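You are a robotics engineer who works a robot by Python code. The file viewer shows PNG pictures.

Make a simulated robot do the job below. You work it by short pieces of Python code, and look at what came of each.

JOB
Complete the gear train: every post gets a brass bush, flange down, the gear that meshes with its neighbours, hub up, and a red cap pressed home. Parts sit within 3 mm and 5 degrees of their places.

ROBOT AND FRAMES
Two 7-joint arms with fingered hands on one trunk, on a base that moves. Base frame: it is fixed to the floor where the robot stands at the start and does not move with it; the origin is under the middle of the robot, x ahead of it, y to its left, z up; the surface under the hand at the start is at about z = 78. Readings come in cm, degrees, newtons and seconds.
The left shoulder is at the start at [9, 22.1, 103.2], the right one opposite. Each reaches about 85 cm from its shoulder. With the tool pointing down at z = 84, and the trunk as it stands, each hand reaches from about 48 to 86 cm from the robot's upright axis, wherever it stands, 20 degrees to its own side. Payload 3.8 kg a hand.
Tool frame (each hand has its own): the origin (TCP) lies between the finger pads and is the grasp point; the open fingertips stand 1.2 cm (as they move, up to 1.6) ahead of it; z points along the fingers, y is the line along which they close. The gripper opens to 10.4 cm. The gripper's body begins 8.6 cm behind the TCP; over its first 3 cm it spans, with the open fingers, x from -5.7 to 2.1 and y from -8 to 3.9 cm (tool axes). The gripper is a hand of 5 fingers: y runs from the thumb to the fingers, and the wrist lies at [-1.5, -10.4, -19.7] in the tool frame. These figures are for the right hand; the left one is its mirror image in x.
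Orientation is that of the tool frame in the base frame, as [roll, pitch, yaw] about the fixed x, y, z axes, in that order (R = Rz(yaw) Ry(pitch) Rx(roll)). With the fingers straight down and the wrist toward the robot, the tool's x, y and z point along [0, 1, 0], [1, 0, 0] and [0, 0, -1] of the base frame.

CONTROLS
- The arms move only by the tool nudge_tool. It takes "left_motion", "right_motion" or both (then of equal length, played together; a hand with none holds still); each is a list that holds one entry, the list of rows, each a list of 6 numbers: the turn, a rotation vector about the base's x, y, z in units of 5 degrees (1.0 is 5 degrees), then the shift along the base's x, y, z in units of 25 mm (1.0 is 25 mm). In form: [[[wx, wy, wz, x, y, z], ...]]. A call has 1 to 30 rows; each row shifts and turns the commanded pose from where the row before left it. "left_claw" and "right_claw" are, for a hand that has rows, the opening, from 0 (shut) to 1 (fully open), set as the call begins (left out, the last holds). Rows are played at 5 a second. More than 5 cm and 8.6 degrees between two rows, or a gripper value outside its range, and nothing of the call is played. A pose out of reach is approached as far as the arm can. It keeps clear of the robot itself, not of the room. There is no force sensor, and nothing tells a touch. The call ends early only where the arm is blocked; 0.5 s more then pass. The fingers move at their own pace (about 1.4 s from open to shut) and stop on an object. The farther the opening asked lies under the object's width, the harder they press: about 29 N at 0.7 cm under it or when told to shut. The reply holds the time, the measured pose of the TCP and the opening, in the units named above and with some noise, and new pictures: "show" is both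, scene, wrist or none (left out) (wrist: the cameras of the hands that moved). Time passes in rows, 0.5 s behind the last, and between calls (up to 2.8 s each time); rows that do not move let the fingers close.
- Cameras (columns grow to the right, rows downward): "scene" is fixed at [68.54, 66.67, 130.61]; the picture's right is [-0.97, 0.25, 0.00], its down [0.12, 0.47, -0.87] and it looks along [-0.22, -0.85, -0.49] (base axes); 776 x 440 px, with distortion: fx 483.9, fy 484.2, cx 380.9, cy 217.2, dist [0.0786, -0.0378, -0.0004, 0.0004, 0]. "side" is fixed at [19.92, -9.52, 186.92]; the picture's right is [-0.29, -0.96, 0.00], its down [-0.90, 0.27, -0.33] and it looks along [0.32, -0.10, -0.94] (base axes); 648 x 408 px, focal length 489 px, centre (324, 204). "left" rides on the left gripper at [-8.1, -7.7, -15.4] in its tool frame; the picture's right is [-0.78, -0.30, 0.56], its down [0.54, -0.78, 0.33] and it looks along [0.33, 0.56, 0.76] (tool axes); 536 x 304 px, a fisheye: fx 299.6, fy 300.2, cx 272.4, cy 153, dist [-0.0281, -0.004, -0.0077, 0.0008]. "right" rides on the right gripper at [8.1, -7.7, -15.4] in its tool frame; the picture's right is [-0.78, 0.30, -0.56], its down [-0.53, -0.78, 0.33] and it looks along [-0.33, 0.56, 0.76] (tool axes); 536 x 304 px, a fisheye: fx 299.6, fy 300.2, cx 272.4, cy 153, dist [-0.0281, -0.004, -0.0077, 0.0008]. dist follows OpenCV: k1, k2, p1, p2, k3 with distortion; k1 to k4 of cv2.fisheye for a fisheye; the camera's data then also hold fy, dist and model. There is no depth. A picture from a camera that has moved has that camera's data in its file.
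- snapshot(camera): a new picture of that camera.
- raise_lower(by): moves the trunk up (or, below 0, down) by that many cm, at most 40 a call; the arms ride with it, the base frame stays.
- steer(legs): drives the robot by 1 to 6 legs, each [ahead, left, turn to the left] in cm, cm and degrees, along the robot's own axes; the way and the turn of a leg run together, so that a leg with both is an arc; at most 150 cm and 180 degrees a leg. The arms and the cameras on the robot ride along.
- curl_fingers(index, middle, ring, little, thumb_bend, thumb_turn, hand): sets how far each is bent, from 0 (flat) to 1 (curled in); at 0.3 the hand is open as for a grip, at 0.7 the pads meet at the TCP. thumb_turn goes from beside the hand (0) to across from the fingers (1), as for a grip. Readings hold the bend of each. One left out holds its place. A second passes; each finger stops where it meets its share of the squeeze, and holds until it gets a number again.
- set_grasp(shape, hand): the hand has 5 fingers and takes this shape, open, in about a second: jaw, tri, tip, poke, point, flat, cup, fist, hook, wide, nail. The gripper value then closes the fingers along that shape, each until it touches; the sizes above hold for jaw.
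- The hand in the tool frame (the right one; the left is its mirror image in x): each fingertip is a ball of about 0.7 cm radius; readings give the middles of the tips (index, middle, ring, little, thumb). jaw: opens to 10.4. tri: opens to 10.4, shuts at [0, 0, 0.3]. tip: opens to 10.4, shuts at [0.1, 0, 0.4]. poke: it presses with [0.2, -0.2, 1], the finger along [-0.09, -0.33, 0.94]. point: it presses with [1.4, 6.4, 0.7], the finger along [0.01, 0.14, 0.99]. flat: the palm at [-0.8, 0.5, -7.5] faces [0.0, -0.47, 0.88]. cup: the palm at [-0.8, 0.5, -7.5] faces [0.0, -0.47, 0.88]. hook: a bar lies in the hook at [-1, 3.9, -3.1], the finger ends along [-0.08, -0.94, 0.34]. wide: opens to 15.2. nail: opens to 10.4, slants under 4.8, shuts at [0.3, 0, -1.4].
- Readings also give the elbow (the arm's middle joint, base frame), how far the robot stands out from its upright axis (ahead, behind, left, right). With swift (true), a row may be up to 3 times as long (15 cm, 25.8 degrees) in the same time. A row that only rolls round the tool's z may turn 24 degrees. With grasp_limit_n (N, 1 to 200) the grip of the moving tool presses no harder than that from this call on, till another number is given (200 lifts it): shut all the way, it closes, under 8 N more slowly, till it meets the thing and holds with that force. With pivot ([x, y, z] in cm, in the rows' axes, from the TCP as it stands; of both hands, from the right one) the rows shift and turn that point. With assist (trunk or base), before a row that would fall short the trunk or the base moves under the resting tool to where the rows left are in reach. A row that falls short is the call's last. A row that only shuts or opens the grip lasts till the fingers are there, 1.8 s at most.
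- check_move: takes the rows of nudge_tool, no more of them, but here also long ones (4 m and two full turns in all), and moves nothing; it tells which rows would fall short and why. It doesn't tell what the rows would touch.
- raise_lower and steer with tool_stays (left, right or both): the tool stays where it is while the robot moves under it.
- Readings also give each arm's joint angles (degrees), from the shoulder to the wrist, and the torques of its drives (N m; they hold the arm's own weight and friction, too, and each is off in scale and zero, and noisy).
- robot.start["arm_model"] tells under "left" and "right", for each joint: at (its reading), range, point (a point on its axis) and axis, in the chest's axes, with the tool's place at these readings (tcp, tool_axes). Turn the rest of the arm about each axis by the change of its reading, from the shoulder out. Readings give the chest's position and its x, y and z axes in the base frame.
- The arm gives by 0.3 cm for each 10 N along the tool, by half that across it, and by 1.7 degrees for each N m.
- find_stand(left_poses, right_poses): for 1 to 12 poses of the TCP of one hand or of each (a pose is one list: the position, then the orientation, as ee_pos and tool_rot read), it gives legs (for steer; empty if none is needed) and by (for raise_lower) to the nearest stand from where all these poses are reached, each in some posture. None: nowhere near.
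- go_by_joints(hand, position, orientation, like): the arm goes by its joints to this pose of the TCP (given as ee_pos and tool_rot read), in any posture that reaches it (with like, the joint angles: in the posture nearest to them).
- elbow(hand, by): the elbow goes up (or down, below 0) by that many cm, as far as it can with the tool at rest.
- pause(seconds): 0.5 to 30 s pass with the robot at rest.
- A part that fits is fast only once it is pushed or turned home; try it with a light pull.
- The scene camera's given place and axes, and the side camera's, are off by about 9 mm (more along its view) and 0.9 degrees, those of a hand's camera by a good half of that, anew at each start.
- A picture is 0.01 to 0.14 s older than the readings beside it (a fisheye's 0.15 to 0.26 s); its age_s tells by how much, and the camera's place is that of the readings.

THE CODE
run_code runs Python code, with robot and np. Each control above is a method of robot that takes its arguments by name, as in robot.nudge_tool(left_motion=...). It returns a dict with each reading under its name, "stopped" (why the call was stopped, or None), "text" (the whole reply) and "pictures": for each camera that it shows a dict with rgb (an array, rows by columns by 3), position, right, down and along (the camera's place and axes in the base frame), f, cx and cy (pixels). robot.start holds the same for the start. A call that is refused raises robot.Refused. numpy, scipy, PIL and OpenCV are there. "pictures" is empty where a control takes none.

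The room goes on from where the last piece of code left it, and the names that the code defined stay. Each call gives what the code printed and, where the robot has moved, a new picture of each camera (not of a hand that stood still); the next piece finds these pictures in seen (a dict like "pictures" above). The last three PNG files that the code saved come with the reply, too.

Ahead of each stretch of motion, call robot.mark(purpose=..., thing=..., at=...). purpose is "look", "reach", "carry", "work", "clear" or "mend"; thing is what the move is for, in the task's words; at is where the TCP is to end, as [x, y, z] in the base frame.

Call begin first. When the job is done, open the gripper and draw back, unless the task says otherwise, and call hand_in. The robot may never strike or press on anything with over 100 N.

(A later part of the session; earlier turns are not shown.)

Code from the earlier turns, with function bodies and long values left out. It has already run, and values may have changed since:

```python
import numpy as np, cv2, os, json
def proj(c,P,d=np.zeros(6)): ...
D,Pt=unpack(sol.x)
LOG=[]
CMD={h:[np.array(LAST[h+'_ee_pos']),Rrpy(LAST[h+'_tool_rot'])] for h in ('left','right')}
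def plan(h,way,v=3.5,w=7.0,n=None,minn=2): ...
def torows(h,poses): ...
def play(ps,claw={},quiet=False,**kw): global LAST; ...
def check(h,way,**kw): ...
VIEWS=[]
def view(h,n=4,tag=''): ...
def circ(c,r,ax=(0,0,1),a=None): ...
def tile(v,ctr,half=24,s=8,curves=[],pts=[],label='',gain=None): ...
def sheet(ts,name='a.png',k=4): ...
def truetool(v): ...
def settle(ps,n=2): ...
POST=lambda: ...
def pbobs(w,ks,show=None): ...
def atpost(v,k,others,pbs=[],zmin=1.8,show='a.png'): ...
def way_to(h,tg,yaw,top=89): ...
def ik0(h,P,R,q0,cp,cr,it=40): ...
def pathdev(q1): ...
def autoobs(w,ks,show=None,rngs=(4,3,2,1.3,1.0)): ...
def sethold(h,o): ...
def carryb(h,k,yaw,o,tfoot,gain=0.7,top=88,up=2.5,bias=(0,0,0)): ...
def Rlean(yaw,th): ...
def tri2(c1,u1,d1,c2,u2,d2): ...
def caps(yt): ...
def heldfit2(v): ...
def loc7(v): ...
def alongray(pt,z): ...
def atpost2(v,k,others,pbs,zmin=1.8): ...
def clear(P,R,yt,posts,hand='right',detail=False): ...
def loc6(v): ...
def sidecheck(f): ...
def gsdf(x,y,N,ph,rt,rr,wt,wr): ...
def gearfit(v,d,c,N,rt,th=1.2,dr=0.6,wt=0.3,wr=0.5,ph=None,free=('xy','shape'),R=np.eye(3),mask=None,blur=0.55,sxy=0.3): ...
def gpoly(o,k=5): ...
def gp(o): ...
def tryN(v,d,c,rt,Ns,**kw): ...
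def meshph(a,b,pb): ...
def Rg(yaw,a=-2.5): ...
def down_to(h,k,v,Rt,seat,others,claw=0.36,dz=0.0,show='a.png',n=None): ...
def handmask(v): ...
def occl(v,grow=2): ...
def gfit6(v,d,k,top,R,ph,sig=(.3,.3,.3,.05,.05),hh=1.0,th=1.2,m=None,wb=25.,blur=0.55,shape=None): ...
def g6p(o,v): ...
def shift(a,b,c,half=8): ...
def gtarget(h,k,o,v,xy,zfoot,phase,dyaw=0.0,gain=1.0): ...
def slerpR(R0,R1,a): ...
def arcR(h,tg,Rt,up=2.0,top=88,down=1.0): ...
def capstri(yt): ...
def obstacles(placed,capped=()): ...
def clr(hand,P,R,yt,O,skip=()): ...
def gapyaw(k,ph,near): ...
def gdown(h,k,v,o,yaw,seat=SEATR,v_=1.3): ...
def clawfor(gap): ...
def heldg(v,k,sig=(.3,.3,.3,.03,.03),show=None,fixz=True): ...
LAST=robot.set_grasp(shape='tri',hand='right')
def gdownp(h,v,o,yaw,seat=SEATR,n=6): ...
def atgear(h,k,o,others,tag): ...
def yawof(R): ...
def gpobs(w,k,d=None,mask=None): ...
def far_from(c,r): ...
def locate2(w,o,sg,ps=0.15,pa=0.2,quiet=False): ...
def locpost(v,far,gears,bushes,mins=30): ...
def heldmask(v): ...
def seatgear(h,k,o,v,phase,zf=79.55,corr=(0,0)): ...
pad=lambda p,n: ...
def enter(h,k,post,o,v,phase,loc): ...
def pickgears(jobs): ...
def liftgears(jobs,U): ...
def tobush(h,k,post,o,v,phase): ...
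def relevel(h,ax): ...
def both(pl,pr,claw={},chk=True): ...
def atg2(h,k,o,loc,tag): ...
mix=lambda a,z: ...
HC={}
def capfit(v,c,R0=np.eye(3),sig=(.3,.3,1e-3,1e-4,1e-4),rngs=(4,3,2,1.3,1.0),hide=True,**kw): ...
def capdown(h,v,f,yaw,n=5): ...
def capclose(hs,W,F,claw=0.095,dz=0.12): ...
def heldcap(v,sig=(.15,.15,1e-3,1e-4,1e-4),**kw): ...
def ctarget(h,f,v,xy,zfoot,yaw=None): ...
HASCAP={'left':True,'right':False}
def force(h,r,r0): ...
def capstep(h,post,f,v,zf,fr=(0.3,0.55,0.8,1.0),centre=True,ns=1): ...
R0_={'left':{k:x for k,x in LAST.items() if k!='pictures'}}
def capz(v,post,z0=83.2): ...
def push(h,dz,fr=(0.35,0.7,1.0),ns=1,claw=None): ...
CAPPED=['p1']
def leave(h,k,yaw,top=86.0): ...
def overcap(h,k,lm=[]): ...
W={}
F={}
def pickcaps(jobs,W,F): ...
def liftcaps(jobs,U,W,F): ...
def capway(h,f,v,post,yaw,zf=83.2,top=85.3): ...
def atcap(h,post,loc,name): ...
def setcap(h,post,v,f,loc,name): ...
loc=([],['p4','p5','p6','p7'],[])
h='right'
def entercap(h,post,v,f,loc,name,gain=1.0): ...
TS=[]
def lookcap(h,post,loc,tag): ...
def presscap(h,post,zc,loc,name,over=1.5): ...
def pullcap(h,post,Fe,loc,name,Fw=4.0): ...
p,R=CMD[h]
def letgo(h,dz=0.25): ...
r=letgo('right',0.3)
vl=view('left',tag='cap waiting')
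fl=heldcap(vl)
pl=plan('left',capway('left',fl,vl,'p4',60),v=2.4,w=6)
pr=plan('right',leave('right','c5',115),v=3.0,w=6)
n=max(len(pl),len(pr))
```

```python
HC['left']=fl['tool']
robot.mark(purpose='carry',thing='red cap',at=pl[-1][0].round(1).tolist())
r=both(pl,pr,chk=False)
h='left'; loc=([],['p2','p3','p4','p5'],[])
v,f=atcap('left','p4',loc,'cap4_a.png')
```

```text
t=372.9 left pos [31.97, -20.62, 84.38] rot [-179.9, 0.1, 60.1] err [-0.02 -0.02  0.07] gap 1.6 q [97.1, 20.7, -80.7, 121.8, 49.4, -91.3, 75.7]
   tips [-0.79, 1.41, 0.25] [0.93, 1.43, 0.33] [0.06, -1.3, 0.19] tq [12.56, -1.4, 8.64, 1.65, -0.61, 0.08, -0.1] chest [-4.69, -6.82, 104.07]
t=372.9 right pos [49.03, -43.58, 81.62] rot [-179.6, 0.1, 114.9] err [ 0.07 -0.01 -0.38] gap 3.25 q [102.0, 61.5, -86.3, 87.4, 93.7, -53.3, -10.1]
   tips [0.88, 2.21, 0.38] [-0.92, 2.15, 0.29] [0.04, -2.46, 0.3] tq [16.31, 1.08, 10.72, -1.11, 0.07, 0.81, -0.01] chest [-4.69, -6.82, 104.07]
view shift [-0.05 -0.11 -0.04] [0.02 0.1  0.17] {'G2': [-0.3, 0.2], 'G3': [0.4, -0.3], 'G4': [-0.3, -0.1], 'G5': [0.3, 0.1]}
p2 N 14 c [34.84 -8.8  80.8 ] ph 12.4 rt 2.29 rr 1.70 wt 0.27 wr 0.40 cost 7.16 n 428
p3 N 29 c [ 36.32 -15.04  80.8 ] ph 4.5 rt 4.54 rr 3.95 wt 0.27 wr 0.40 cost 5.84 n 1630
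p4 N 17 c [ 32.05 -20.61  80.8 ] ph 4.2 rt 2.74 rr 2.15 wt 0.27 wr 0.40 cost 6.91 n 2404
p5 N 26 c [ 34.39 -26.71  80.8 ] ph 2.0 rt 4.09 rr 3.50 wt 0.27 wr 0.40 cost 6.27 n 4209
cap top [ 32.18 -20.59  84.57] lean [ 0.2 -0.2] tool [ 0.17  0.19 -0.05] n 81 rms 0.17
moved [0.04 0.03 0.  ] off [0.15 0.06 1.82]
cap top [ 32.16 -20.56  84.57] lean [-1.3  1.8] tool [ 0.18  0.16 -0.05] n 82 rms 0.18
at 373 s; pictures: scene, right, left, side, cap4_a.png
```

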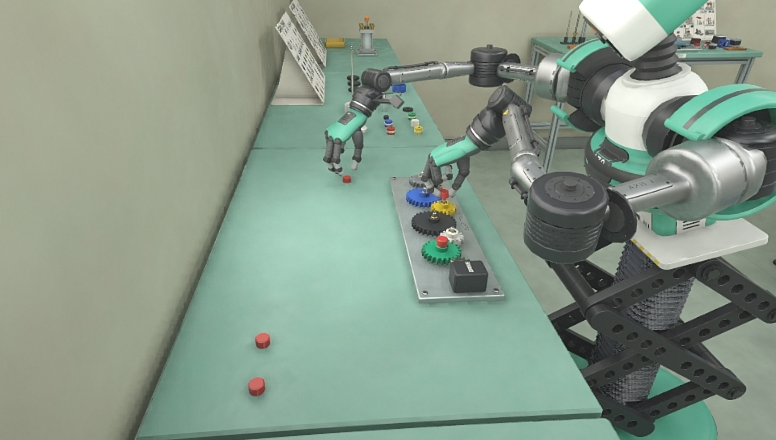

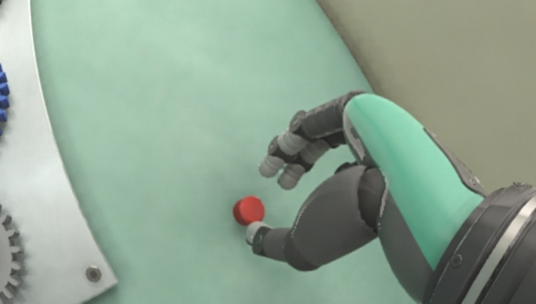

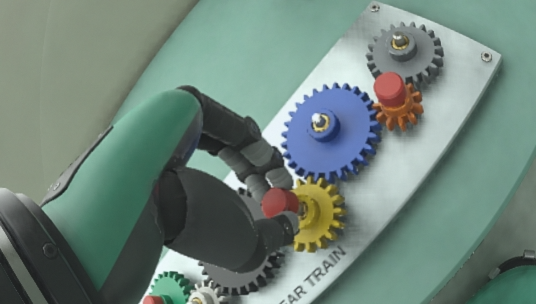

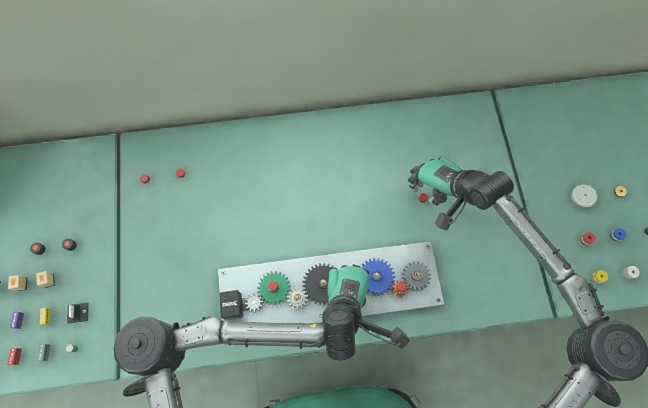

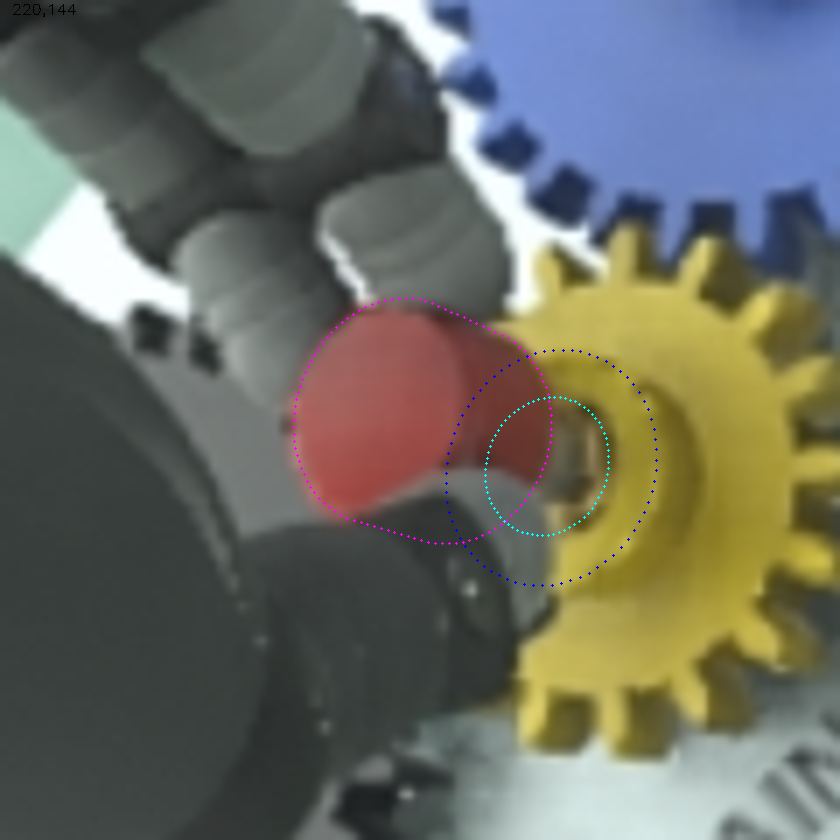

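```python
print([j['range'] for j in robot.start['arm_model']['left']['joints']] if 'joints' in robot.start['arm_model']['left'] else robot.start['arm_model']['left'].keys())
txt=check('left',[(CMD['left'][0]-[0.15,0.06,3.0],None)],v=1); print(txt[:120])
if txt.startswith('every'):
    zc=entercap('left','p4',v,f,loc,'cap4_b.png',gain=1.0)
    if zc: Fe=presscap('left','p4',zc,loc,'cap4_b.png',over=1.55)
```

```text
dict_keys(['at', 'range', 'point', 'axis', 'slides', 'tcp', 'tool_axes'])
every row is in reach
left fingertips at the last pose, as now bent (base frame): [[32.6, -22.0, 81.0], [33.4, -20.6, 81
shift [-0.14 -0.06 -0.99]
t=374.2 left pos [31.72, -20.7, 83.14] rot [-179.9, 0.1, 60.1] err [-0.12 -0.04 -0.18] gap 1.6 q [96.1, 20.6, -81.9, 121.9, 47.7, -90.7, 76.2]
   tips [-0.79, 1.41, 0.25] [0.93, 1.43, 0.33] [0.06, -1.3, 0.19] tq [12.02, -1.27, 8.27, 2.26, -0.68, 0.14, 0.04] chest [-4.68, -6.82, 104.07]
F [0.2 0.6 0.7]
view shift [-0.02  0.1   0.02] [-0.02  0.02  0.1 ] {'G2': [0.0, -0.2], 'G3': [0.0, 0.2], 'G4': [-0.6, 0.0], 'G5': [0.4, -0.1]}
p2 N 14 c [34.82 -8.84 80.8 ] ph 12.8 rt 2.29 rr 1.70 wt 0.27 wr 0.40 cost 6.80 n 396
p3 N 29 c [ 36.28 -15.18  80.8 ] ph 4.9 rt 4.54 rr 3.95 wt 0.27 wr 0.40 cost 6.01 n 1666
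p4 N 17 c [ 32.01 -20.69  80.8 ] ph 4.4 rt 2.74 rr 2.15 wt 0.27 wr 0.40 cost 6.73 n 2343
p5 N 26 c [ 34.35 -26.75  80.8 ] ph 2.0 rt 4.09 rr 3.50 wt 0.27 wr 0.40 cost 6.40 n 4209
cap on p4 [ 32.03 -20.65  83.56] tool [ 0.19  0.13 -0.1 ] n 78 0.21
t=375.6 left pos [31.86, -20.68, 82.56] rot [179.2, 0.0, 60.1] err [ 0.02 -0.02  1.14] gap 1.68 q [95.1, 20.7, -82.8, 121.9, 45.5, -90.0, 76.5]
   tips [-0.93, 1.14, 0.11] [0.98, 1.38, 0.14] [0.06, -1.3, 0.19] tq [5.43, -1.36, -1.09, 0.91, 1.46, -0.4, -0.08] chest [-4.96, -6.89, 104.14]
F [ 0.1  2.3 23.2]
view shift [ 0.1  -0.07 -0.01] [ 0.01  0.01 -0.06] {'G2': [0.1, 0.5], 'G3': [0.1, -0.3], 'G4': [-0.7, -0.2], 'G5': [0.2, 0.1]}
p2 N 14 c [34.85 -8.82 80.8 ] ph 11.4 rt 2.29 rr 1.70 wt 0.27 wr 0.40 cost 6.47 n 371
p3 N 29 c [ 36.24 -15.09  80.8 ] ph 4.9 rt 4.54 rr 3.95 wt 0.27 wr 0.40 cost 5.91 n 1573
p4 N 17 c [ 31.96 -20.65  80.8 ] ph 5.1 rt 2.74 rr 2.15 wt 0.27 wr 0.40 cost 6.69 n 2274
p5 N 26 c [ 34.32 -26.75  80.8 ] ph 1.8 rt 4.09 rr 3.50 wt 0.27 wr 0.40 cost 6.36 n 4288
cap on p4 [ 32.03 -20.66  83.14] tool [ 0.28  0.1  -0.48] n 73 0.37
t=376.9 left pos [31.72, -20.56, 82.78] rot [179.8, -0.1, 60.1] err [-0.12  0.1   0.03] gap 1.58 q [95.3, 20.5, -82.3, 121.9, 46.6, -90.7, 76.2]
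   tips [-0.78, 1.26, 0.32] [1.01, 1.44, 0.14] [-0.01, -1.17, 0.2] tq [11.77, -2.51, 7.9, 2.65, -0.29, -0.17, 0.0] chest [-4.72, -6.8, 104.23]
F [ 2.  -1.1  0.5]
view shift [ 0.1  -0.05 -0.  ] [0.06 0.01 0.01] {'G2': [0.2, 0.3], 'G3': [-0.0, -0.4], 'G4': [-0.8, -0.1], 'G5': [0.3, 0.1]}
p2 N 14 c [34.83 -8.8  80.8 ] ph 10.5 rt 2.29 rr 1.70 wt 0.27 wr 0.40 cost 6.45 n 420
p3 N 29 c [ 36.21 -15.09  80.8 ] ph 4.9 rt 4.54 rr 3.95 wt 0.27 wr 0.40 cost 5.74 n 1555
p4 N 17 c [ 31.95 -20.66  80.8 ] ph 4.8 rt 2.74 rr 2.15 wt 0.27 wr 0.40 cost 6.55 n 2281
p5 N 26 c [ 34.32 -26.75  80.8 ] ph 1.7 rt 4.09 rr 3.50 wt 0.27 wr 0.40 cost 6.30 n 4287
cap on p4 [ 32.03 -20.67  83.15] tool [ 0.25  0.19 -0.32] n 81 0.27
press 23.2 eased 0.5 83.14 83.15
at 377 s; pictures: scene, left, side, cap4_b.png
```

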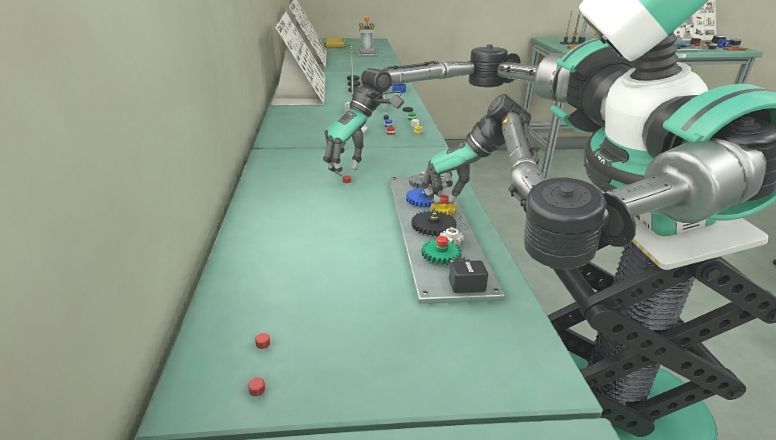

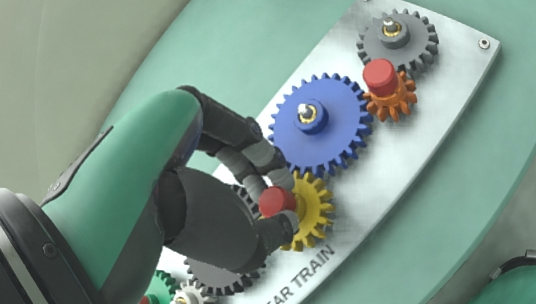

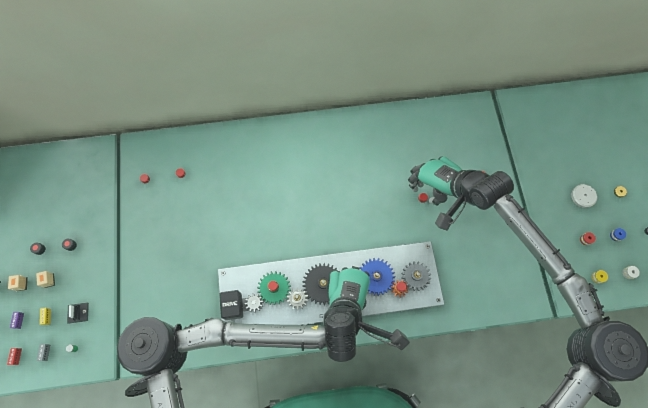

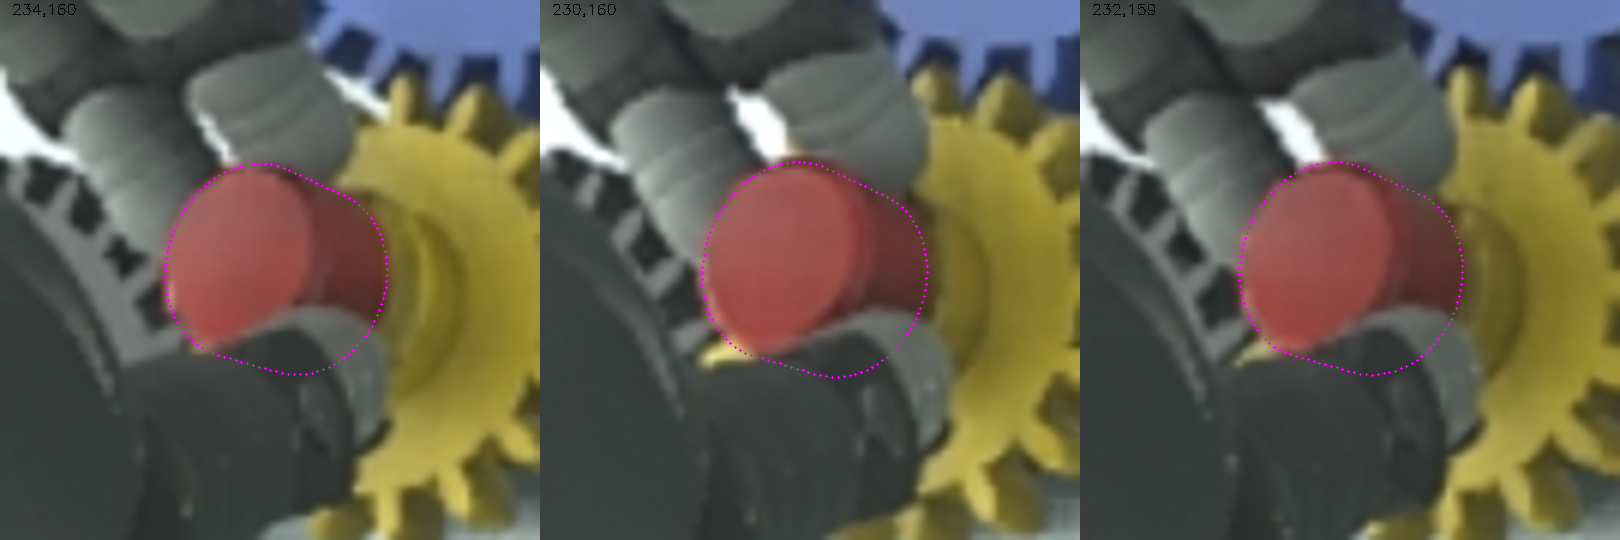

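```python
def pullcap(h,post,loc,name,Fw=6.0):
    F0=force(h,LAST,R0_[h]); dz=float(np.clip((F0[2]+Fw)/23,0.08,0.45)); lat=np.clip(F0[:2]/30,-0.1,0.1); p,R=CMD[h]
    r=play({h:settle([(p+np.r_[lat,dz]*a,R) for a in (0.6,1.0)],1)}); Fq=force(h,r,R0_[h]); print('F',Fq.round(1)); g=lookcap(h,post,loc,'pulled'); sheet(TS,name)
    ok=Fq[2]<-4 and Fq[2]<-2*np.linalg.norm(Fq[:2]) and abs(g['c'][2]-83.2)<0.1; print('HOLDS' if ok else 'CHECK PULL',round(dz,2),Fq.round(1),g['c'][2].round(2)); return ok
ok=pullcap('left','p4',loc,'cap4_c.png')
```

```text
t=378.0 left pos [31.63, -20.73, 82.86] rot [179.9, -0.1, 60.1] err [-0.28 -0.04 -0.18] gap 1.55 q [95.4, 20.5, -82.1, 121.9, 46.8, -90.8, 76.1]
   tips [-0.78, 1.26, 0.32] [1.01, 1.44, 0.14] [0.01, -1.33, 0.19] tq [13.55, -1.84, 9.99, 2.09, -1.08, 0.11, 0.02] chest [-4.7, -6.81, 104.23]
F [-0.1 -0.  -3.5]
view shift [ 0.11 -0.03 -0.09] [0.03 0.04 0.02] {'G2': [0.1, 0.3], 'G3': [0.1, -0.6], 'G4': [-0.7, -0.0], 'G5': [0.2, 0.1]}
p2 N 14 c [34.84 -8.81 80.8 ] ph 12.5 rt 2.29 rr 1.70 wt 0.27 wr 0.40 cost 6.45 n 402
p3 N 29 c [ 36.24 -15.07  80.8 ] ph 4.8 rt 4.54 rr 3.95 wt 0.27 wr 0.40 cost 5.92 n 1478
p4 N 17 c [ 31.98 -20.66  80.8 ] ph 4.7 rt 2.74 rr 2.15 wt 0.27 wr 0.40 cost 6.65 n 2218
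p5 N 26 c [ 34.34 -26.76  80.8 ] ph 1.6 rt 4.09 rr 3.50 wt 0.27 wr 0.40 cost 6.33 n 4268
cap on p4 [ 32.03 -20.67  83.16] tool [ 0.24  0.21 -0.23] n 73 0.29
CHECK PULL 0.28 [-0.1 -0.  -3.5] 83.16
at 378 s; pictures: scene, side
```

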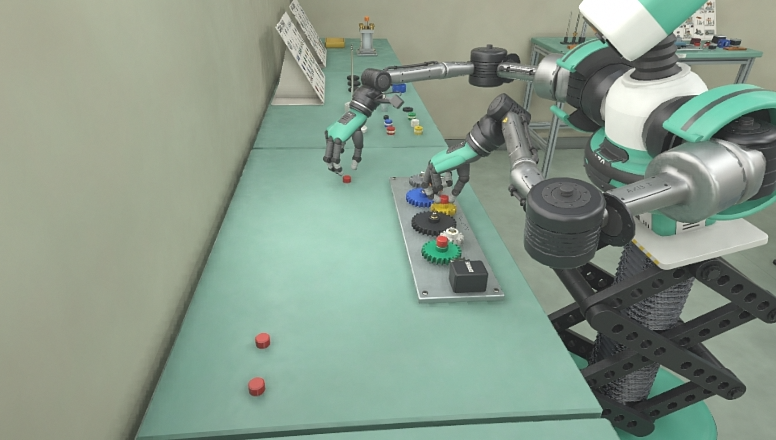

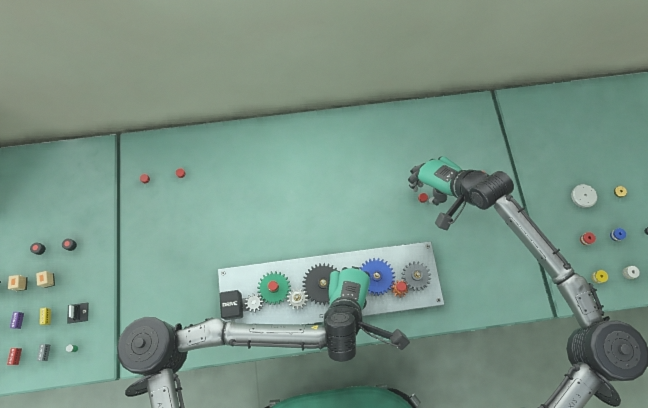

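```python
r=push('left',-0.16,fr=(1.0,),ns=2); g=lookcap('left','p4',loc,'pulled2'); print(force('left',r,R0_['left']).round(1))
```

```text
t=378.7 left pos [31.64, -20.74, 82.9] rot [-179.9, -0.2, 60.1] err [-0.27 -0.05 -0.3 ] gap 1.54 q [95.4, 20.4, -82.0, 121.8, 46.9, -90.9, 76.1]
   tips [-0.78, 1.26, 0.32] [1.13, 1.37, 0.15] [0.01, -1.33, 0.19] tq [14.44, -2.02, 11.58, 2.0, -1.6, 0.27, 0.04] chest [-4.68, -6.82, 104.22]
F [-0.9  0.5 -6.8]
view shift [ 0.1  -0.03 -0.07] [0.04 0.05 0.03] {'G2': [0.0, 0.3], 'G3': [0.3, -0.7], 'G4': [-0.7, 0.0], 'G5': [0.2, 0.1]}
p2 N 14 c [34.8  -8.79 80.8 ] ph 12.1 rt 2.29 rr 1.70 wt 0.27 wr 0.40 cost 6.56 n 397
p3 N 29 c [ 36.22 -15.04  80.8 ] ph 5.0 rt 4.54 rr 3.95 wt 0.27 wr 0.40 cost 5.63 n 1390
p4 N 17 c [ 31.96 -20.66  80.8 ] ph 4.6 rt 2.74 rr 2.15 wt 0.27 wr 0.40 cost 6.66 n 2200
p5 N 26 c [ 34.33 -26.76  80.8 ] ph 1.8 rt 4.09 rr 3.50 wt 0.27 wr 0.40 cost 6.28 n 4230
cap on p4 [ 32.04 -20.67  83.17] tool [ 0.26  0.2  -0.18] n 70 0.21
[-0.9  0.5 -6.8]
at 379 s; pictures: scene, side
```

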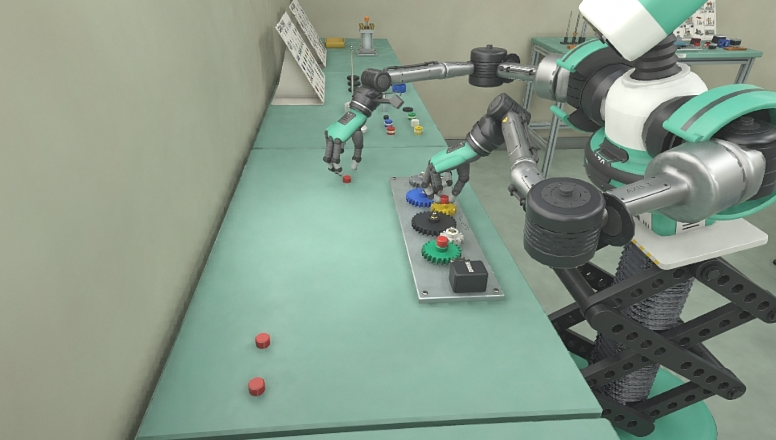

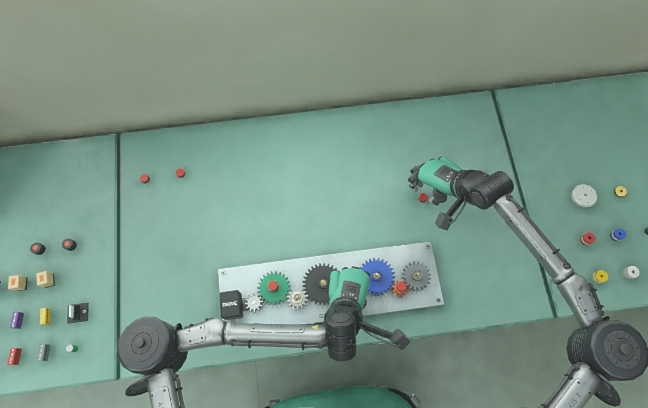

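```python
r=letgo('left',0.25); CAPPED.append('p4')
way=leave('left','c2',85); txt=check('left',way,v=3.5,w=6); print(txt[:60]); assert txt.startswith('every')
robot.mark(purpose='reach',thing='red cap',at=[71.8,9.6,79.2])
ps=plan('left',way,v=3.5,w=6); print([p.round(1).tolist() for p,_ in ps[:5]])
r=play({'left':settle(ps)})
W['left'],F['left']=overcap('left','c2',['c1']); W['right'],F['right']=overcap('right','c5')
sheet([tile(W[k],F[k]['curve'].mean(0),half=45,s=6,curves=[F[k]['curve']]) for k in ('left','right')],'over_c2c5.png')
```

```text
every row is in reach
left fingertips at the last pose, as n
[[31.9, -20.7, 83.9], [32.7, -20.1, 85.6], [35.3, -18.1, 85.9], [38.0, -16.1, 86.0], [40.6, -14.1, 86.0]]
t=383.8 left pos [71.76, 9.62, 81.87] rot [-180.0, 0.3, 84.7] err [-0.05 -0.02 -0.13] gap 3.11 q [97.2, 31.4, -71.6, 48.3, 62.2, -59.9, 22.0]
   tips [-0.86, 2.33, 0.37] [0.96, 2.32, 0.34] [0.03, -2.34, 0.26] tq [17.77, 0.18, 6.07, 3.38, -0.25, 0.68, 0.03] chest [-4.7, -6.75, 104.22]
view shift [-0.    0.07  0.02] [-0.03 -0.04  0.01] {'c2': [-0.0, 0.0]}
cap top [71.81  9.64 79.35] lean [-0.  0.] tool [0.04 0.11 2.77] n 101 rms 0.19
view shift [0.03 0.05 0.01] [ 0.04 -0.01  0.  ] {'c5': [-0.0, -0.0]}
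cap top [ 48.96 -43.57  79.35] lean [-0.  0.] tool [-0.06 -0.2   2.34] n 94 rms 0.10
at 384 s; pictures: scene, left, side, over_c2c5.png
```

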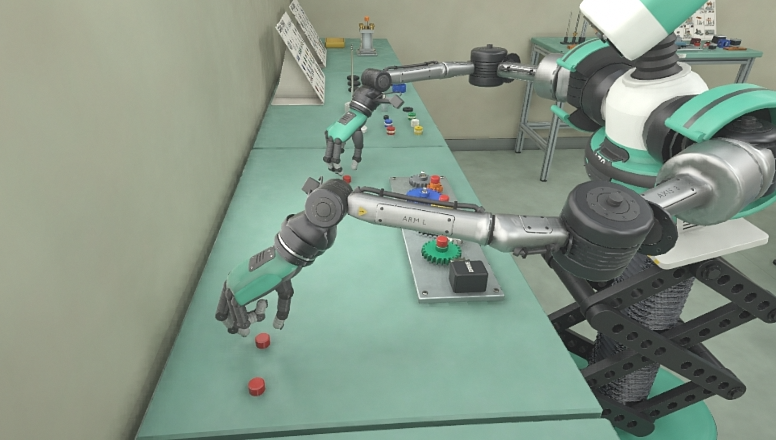

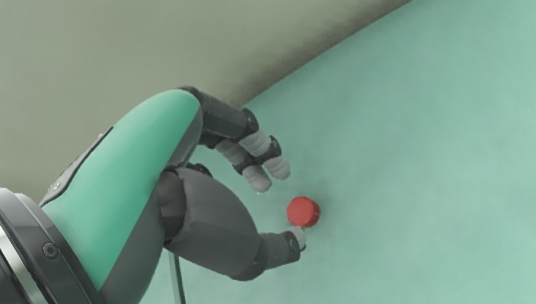

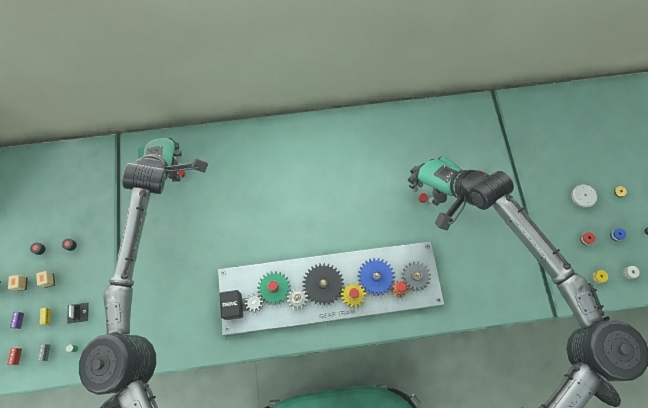

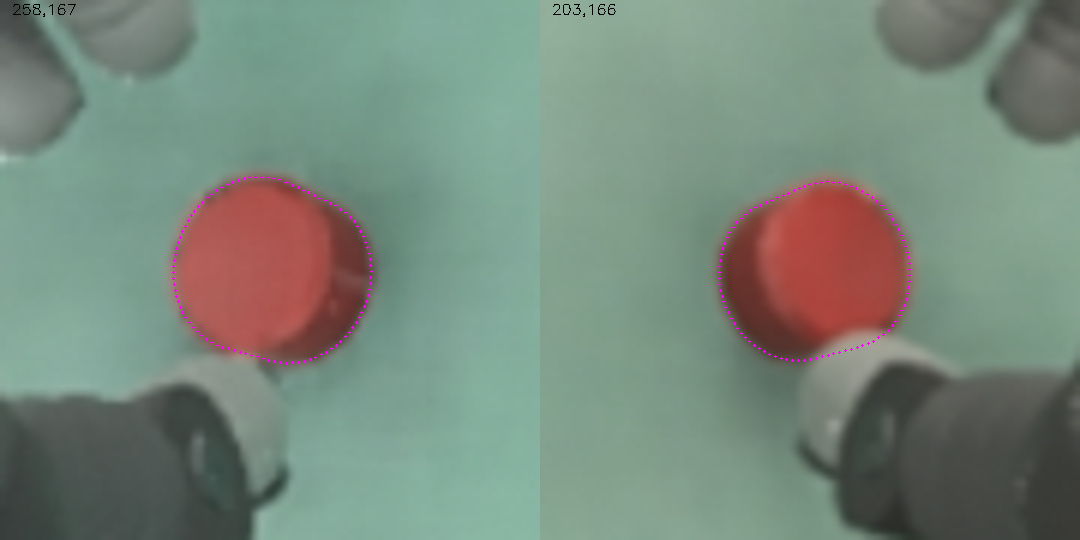

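```python
jobs={'left':('c2',85),'right':('c5',115)}
robot.mark(purpose='reach',thing='red caps',at=[49.0,-43.6,79.1])
U=pickcaps(jobs,W,F)
sheet([tile(U[k],F[k]['curve'].mean(0),half=45,s=6,curves=[F[k]['curve']]) for k in ('left','right')],'held_c2c5.png'); print(HC)
```

```text
t=385.2 left pos [71.7, 9.47, 79.18] rot [-180.0, -0.1, 85.3] err [-0.19 -0.19  0.15] gap 3.13 q [94.8, 30.6, -71.8, 47.4, 60.6, -57.4, 23.0]
   tips [-0.86, 2.33, 0.37] [0.96, 2.32, 0.34] [0.03, -2.34, 0.26] tq [15.91, -0.39, 4.92, 2.42, -0.11, 0.11, -0.1] chest [-4.75, -6.76, 104.23]
t=385.2 right pos [49.04, -43.59, 79.46] rot [179.8, 0.0, 115.4] err [0.28 0.14 0.  ] gap 3.25 q [98.9, 61.7, -86.5, 87.1, 93.7, -49.9, -11.8]
   tips [0.88, 2.21, 0.38] [-0.92, 2.15, 0.29] [0.04, -2.46, 0.3] tq [16.46, 1.12, 10.51, -0.77, 0.07, 0.77, 0.02] chest [-4.75, -6.76, 104.23]
cap top [71.81  9.64 79.35] lean [-0. -0.] tool [ 0.04 -0.01 -0.07] n 114 rms 0.11
cap top [ 48.97 -43.57  79.35] lean [0. 0.] tool [-0.04 -0.03  0.06] n 106 rms 0.10
t=386.5 left pos [71.84, 9.58, 79.23] rot [179.7, -0.2, 85.2] err [-0.02 -0.12  0.32] gap 1.58 q [94.6, 30.7, -71.8, 47.4, 60.5, -57.0, 23.1]
   tips [-0.86, 1.6, 0.35] [0.91, 1.41, 0.3] [-0.07, -1.1, 0.27] tq [15.64, 0.31, 5.33, 2.74, -0.2, 0.24, -0.07] chest [-4.92, -6.9, 104.22]
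t=386.5 right pos [48.89, -43.69, 79.3] rot [179.8, 0.0, 115.4] err [ 0.15  0.09 -0.04] gap 1.57 q [98.8, 61.8, -86.5, 87.1, 93.8, -49.8, -12.0]
   tips [0.84, 1.38, 0.42] [-0.98, 1.38, 0.27] [0.09, -1.24, 0.11] tq [16.01, 1.64, 10.61, -1.15, 0.11, 0.82, 0.0] chest [-4.92, -6.9, 104.22]
cap top [72.06  9.7  79.35] lean [-0.  0.] tool [ 0.01  0.32 -0.07] n 87 rms 0.17
cap top [ 49.15 -43.55  79.35] lean [-0.  0.] tool [-0.11  0.26 -0.07] n 78 rms 0.10
{'left': (array([ 0.02,  0.33, -0.05]), array([[ 0.08,  1.  ,  0.  ],
       [ 1.  , -0.08,  0.01],
       [ 0.01,  0.  , -1.  ]])), 'right': (array([-0.09,  0.23, -0.12]), array([[-0.43,  0.9 ,  0.  ],
       [ 0.9 ,  0.43,  0.01],
       [ 0.  ,  0.  , -1.  ]]))}
at 386 s; pictures: scene, right, left, side, held_c2c5.png
```

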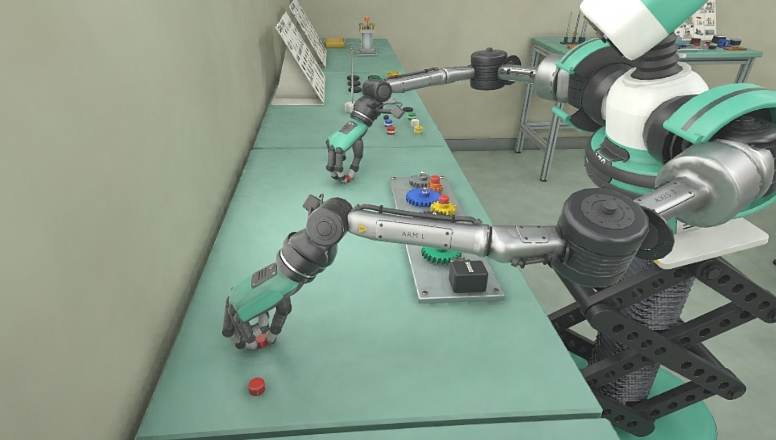

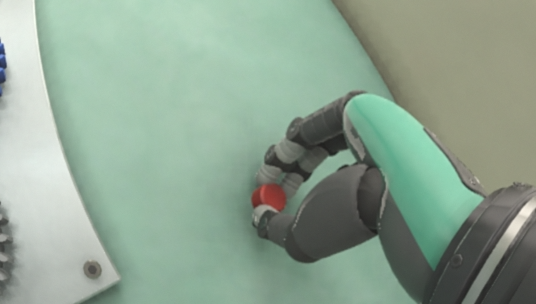

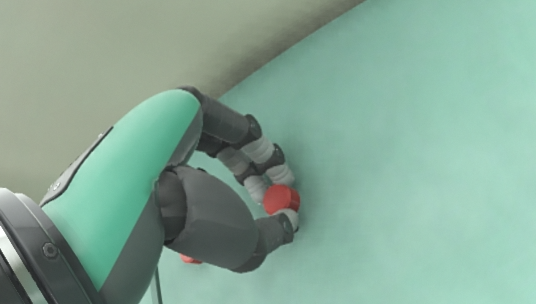

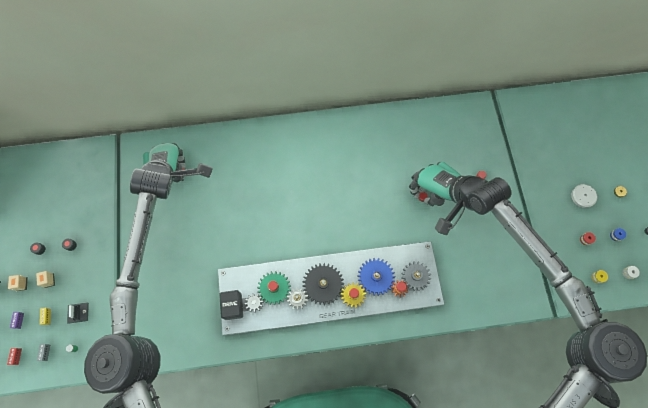

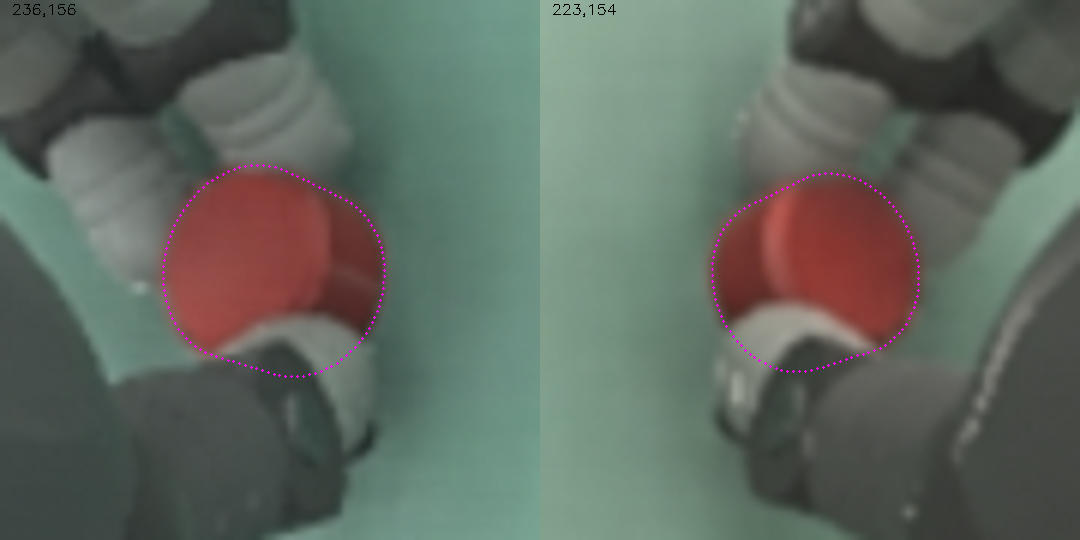

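```python
robot.mark(purpose='carry',thing='red caps',at=[34.3,-26.8,84.3])
def liftcaps(jobs,U,W,F,name):
    r=play({hh:settle([(CMD[hh][0]+[0,0,z],CMD[hh][1]) for z in (0.3,0.9,1.5,1.8)],2) for hh in jobs}); ts=[]
    for hh,j in jobs.items():
        v=view(hh,tag=j[0]+' lifted'); v['d']=D[hh].copy(); W[hh]=v; F[hh]=heldcap(v); print(hh,'moved',(F[hh]['tool'][0]-HC[hh][0]).round(2)); HC[hh]=F[hh]['tool']; Pt.pop(j[0]); heldcap(v,sig=(.15,.15,1e-3,.08,.08))
        ts.append(tile(v,F[hh]['curve'].mean(0),half=45,s=6,curves=[F[hh]['curve']]))
    sheet(ts,name)
liftcaps(jobs,U,W,F,'lift_c2c5.png')
pl=plan('left',capway('left',F['left'],W['left'],'p2',52),v=2.4,w=6); pr=plan('right',capway('right',F['right'],W['right'],'p5',128),v=2.2,w=6)
for i in range(max(len(pl),len(pr))):
    a=pl[min(i,len(pl)-1)][0]; b=pr[min(i,len(pr)-1)][0]; print(a.round(1),b.round(1),np.linalg.norm(a-b).round(1))
n=max(len(pl),len(pr)); print(robot.check_move(left_motion=[torows('left',pad(pl,n))],right_motion=[torows('right',pad(pr,n))])['text'])
```

```text
t=388.2 left pos [71.81, 9.61, 80.72] rot [-180.0, -0.3, 85.3] err [-0.05 -0.09  0.01] gap 1.58 q [96.0, 30.8, -71.2, 47.7, 60.6, -59.0, 22.6]
   tips [-0.95, 1.41, 0.24] [0.91, 1.41, 0.3] [-0.03, -1.18, 0.21] tq [18.16, -0.4, 6.29, 3.07, -0.19, 0.59, -0.03] chest [-4.76, -6.82, 104.18]
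t=388.2 right pos [48.89, -43.83, 81.06] rot [179.8, 0.0, 115.4] err [ 0.15 -0.05 -0.08] gap 1.51 q [100.1, 62.2, -85.3, 87.6, 94.1, -52.1, -11.7]
   tips [0.86, 1.19, 0.33] [-0.83, 1.48, 0.43] [-0.04, -1.16, 0.08] tq [15.85, 1.11, 10.44, -0.94, 0.12, 0.83, 0.02] chest [-4.76, -6.82, 104.18]
cap top [72.24  9.51 80.95] lean [ 0.4 -0.1] tool [-0.04  0.31 -0.05] n 88 rms 0.11
left moved [-0.06 -0.02 -0.  ]
cap top [72.21  9.51 80.95] lean [-1.4 -0. ] tool [-0.04  0.29 -0.05] n 88 rms 0.10
cap top [ 49.02 -43.66  81.1 ] lean [ 0.  -0.1] tool [-0.09  0.24 -0.12] n 66 rms 0.10
right moved [0.   0.01 0.  ]
cap top [ 49.05 -43.64  81.1 ] lean [1.8 1.7] tool [-0.08  0.27 -0.12] n 66 rms 0.11
[71.2  9.4 80.7] [ 48.3 -43.3  81.2] 57.5
[69.7  8.7 80.7] [ 47.4 -42.2  81.5] 55.6
[67.6  7.6 80.7] [ 46.  -40.7  82. ] 52.9
[65.5  6.6 80.8] [ 44.7 -39.2  82.7] 50.3
[63.4  5.6 80.8] [ 43.5 -37.8  83.6] 47.7
[61.3  4.5 80.9] [ 42.2 -36.3  84.5] 45.2
[59.1  3.5 81. ] [ 40.9 -34.8  85. ] 42.6
[57.   2.5 81.1] [ 39.5 -33.2  85. ] 39.9
[54.9  1.4 81.3] [ 38.1 -31.6  85.1] 37.3
[52.8  0.4 81.4] [ 36.7 -30.   85.1] 34.6
[50.7 -0.6 81.6] [ 35.4 -28.4  85.1] 31.9
[48.6 -1.6 82.3] [ 34.4 -27.4  84.7] 29.5
[46.8 -2.5 83.5] [ 34.  -26.9  84.5] 27.6
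[44.9 -3.4 84.6] [ 34.  -26.9  84.5] 25.9
[42.8 -4.4 85. ] [ 34.  -26.9  84.5] 24.2
[40.7 -5.5 85.1] [ 34.  -26.9  84.5] 22.5
[38.6 -6.5 85.1] [ 34.  -26.9  84.5] 21.0
[36.5 -7.5 85.1] [ 34.  -26.9  84.5] 19.6
[35.1 -8.2 84.5] [ 34.  -26.9  84.5] 18.8
[34.5 -8.5 84.2] [ 34.  -26.9  84.5] 18.5
every row is in reach
left fingertips at the last pose, as now bent (base frame): [[35.1, -10.1, 83.9], [36.1, -8.6, 83.9], [35.7, -6.3, 90.8], [36.3, -5.2, 91.3], [33.5, -7.7, 84.0]]
right fingertips at the last pose, as now bent (base frame): [[34.4, -25.5, 84.1], [35.8, -26.6, 84.0], [35.3, -29.2, 91.0], [36.0, -30.1, 91.5], [33.2, -27.6, 84.3]]
at 388 s; pictures: scene, right, left, side, lift_c2c5.png
```

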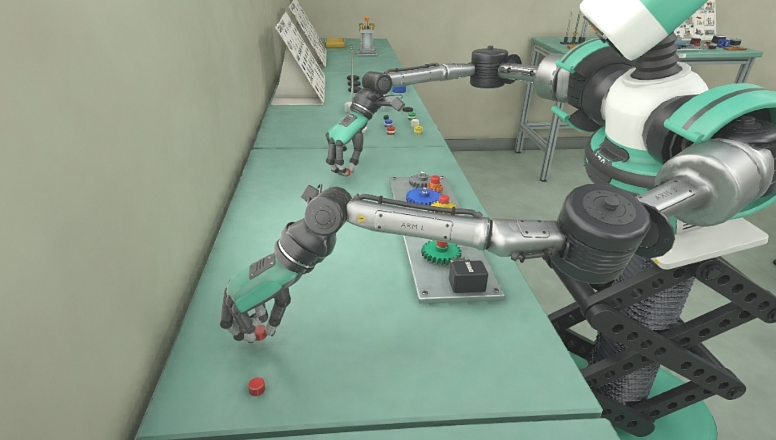

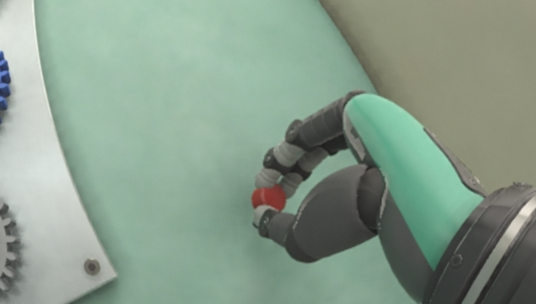

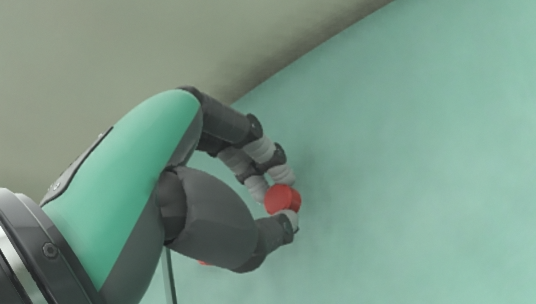

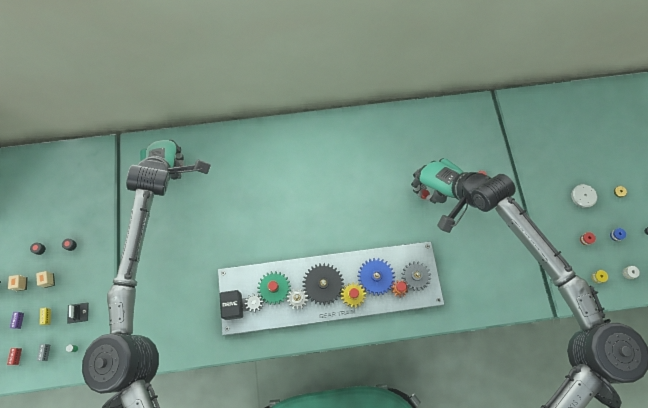

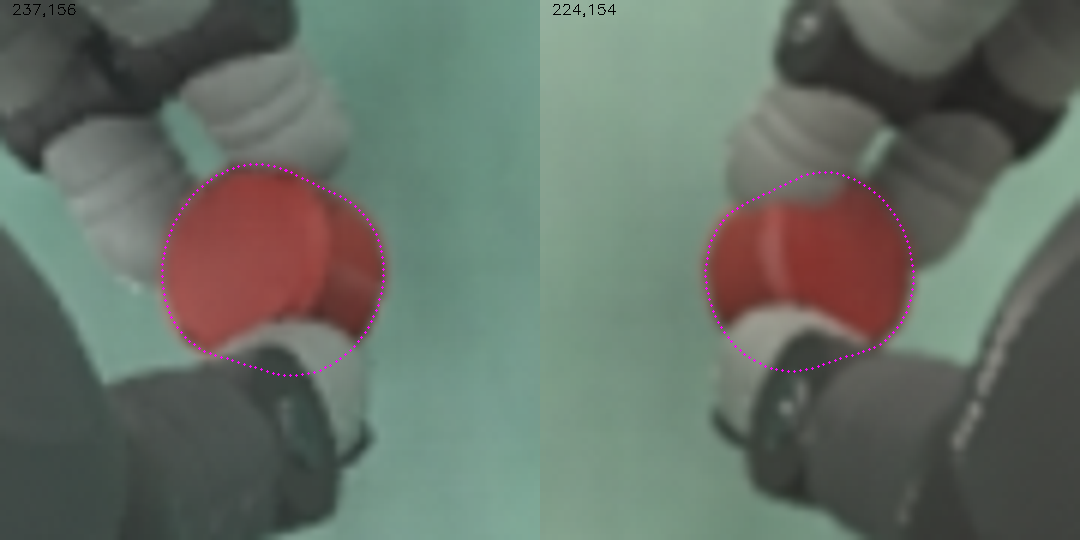

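```python
w=view('right',n=8,tag='check grip'); w['d']=D['right'].copy(); g=heldcap(w); P,R=truetool(w)
old=[x for x in VIEWS if x['hand']=='right' and 'lifted' in x['tag']][-2]; print(old['tag'],old['tips'][[0,1,4]].tolist(),w['tips'][[0,1,4]].tolist())
c=g['curve'].mean(0)
tp=proj(w,circ(g['c'],0.95),w['d'])
sheet([tile(old,c,half=30,s=9,curves=[]),tile(U['right'],c,half=30,s=9,curves=[]),tile(w,c,half=30,s=9,curves=[tp])],'gripcheck_c5.png')
```

```text
cap top [ 49.02 -43.66  81.1 ] lean [ 0.  -0.1] tool [-0.09  0.24 -0.12] n 66 rms 0.10
c6 lifted [[0.87, 1.33, 0.34], [-0.87, 1.44, 0.36], [0.03, -1.5, 0.29]] [[0.86, 1.19, 0.33], [-0.83, 1.48, 0.43], [-0.04, -1.16, 0.08]]
at 388 s; pictures: gripcheck_c5.png
```

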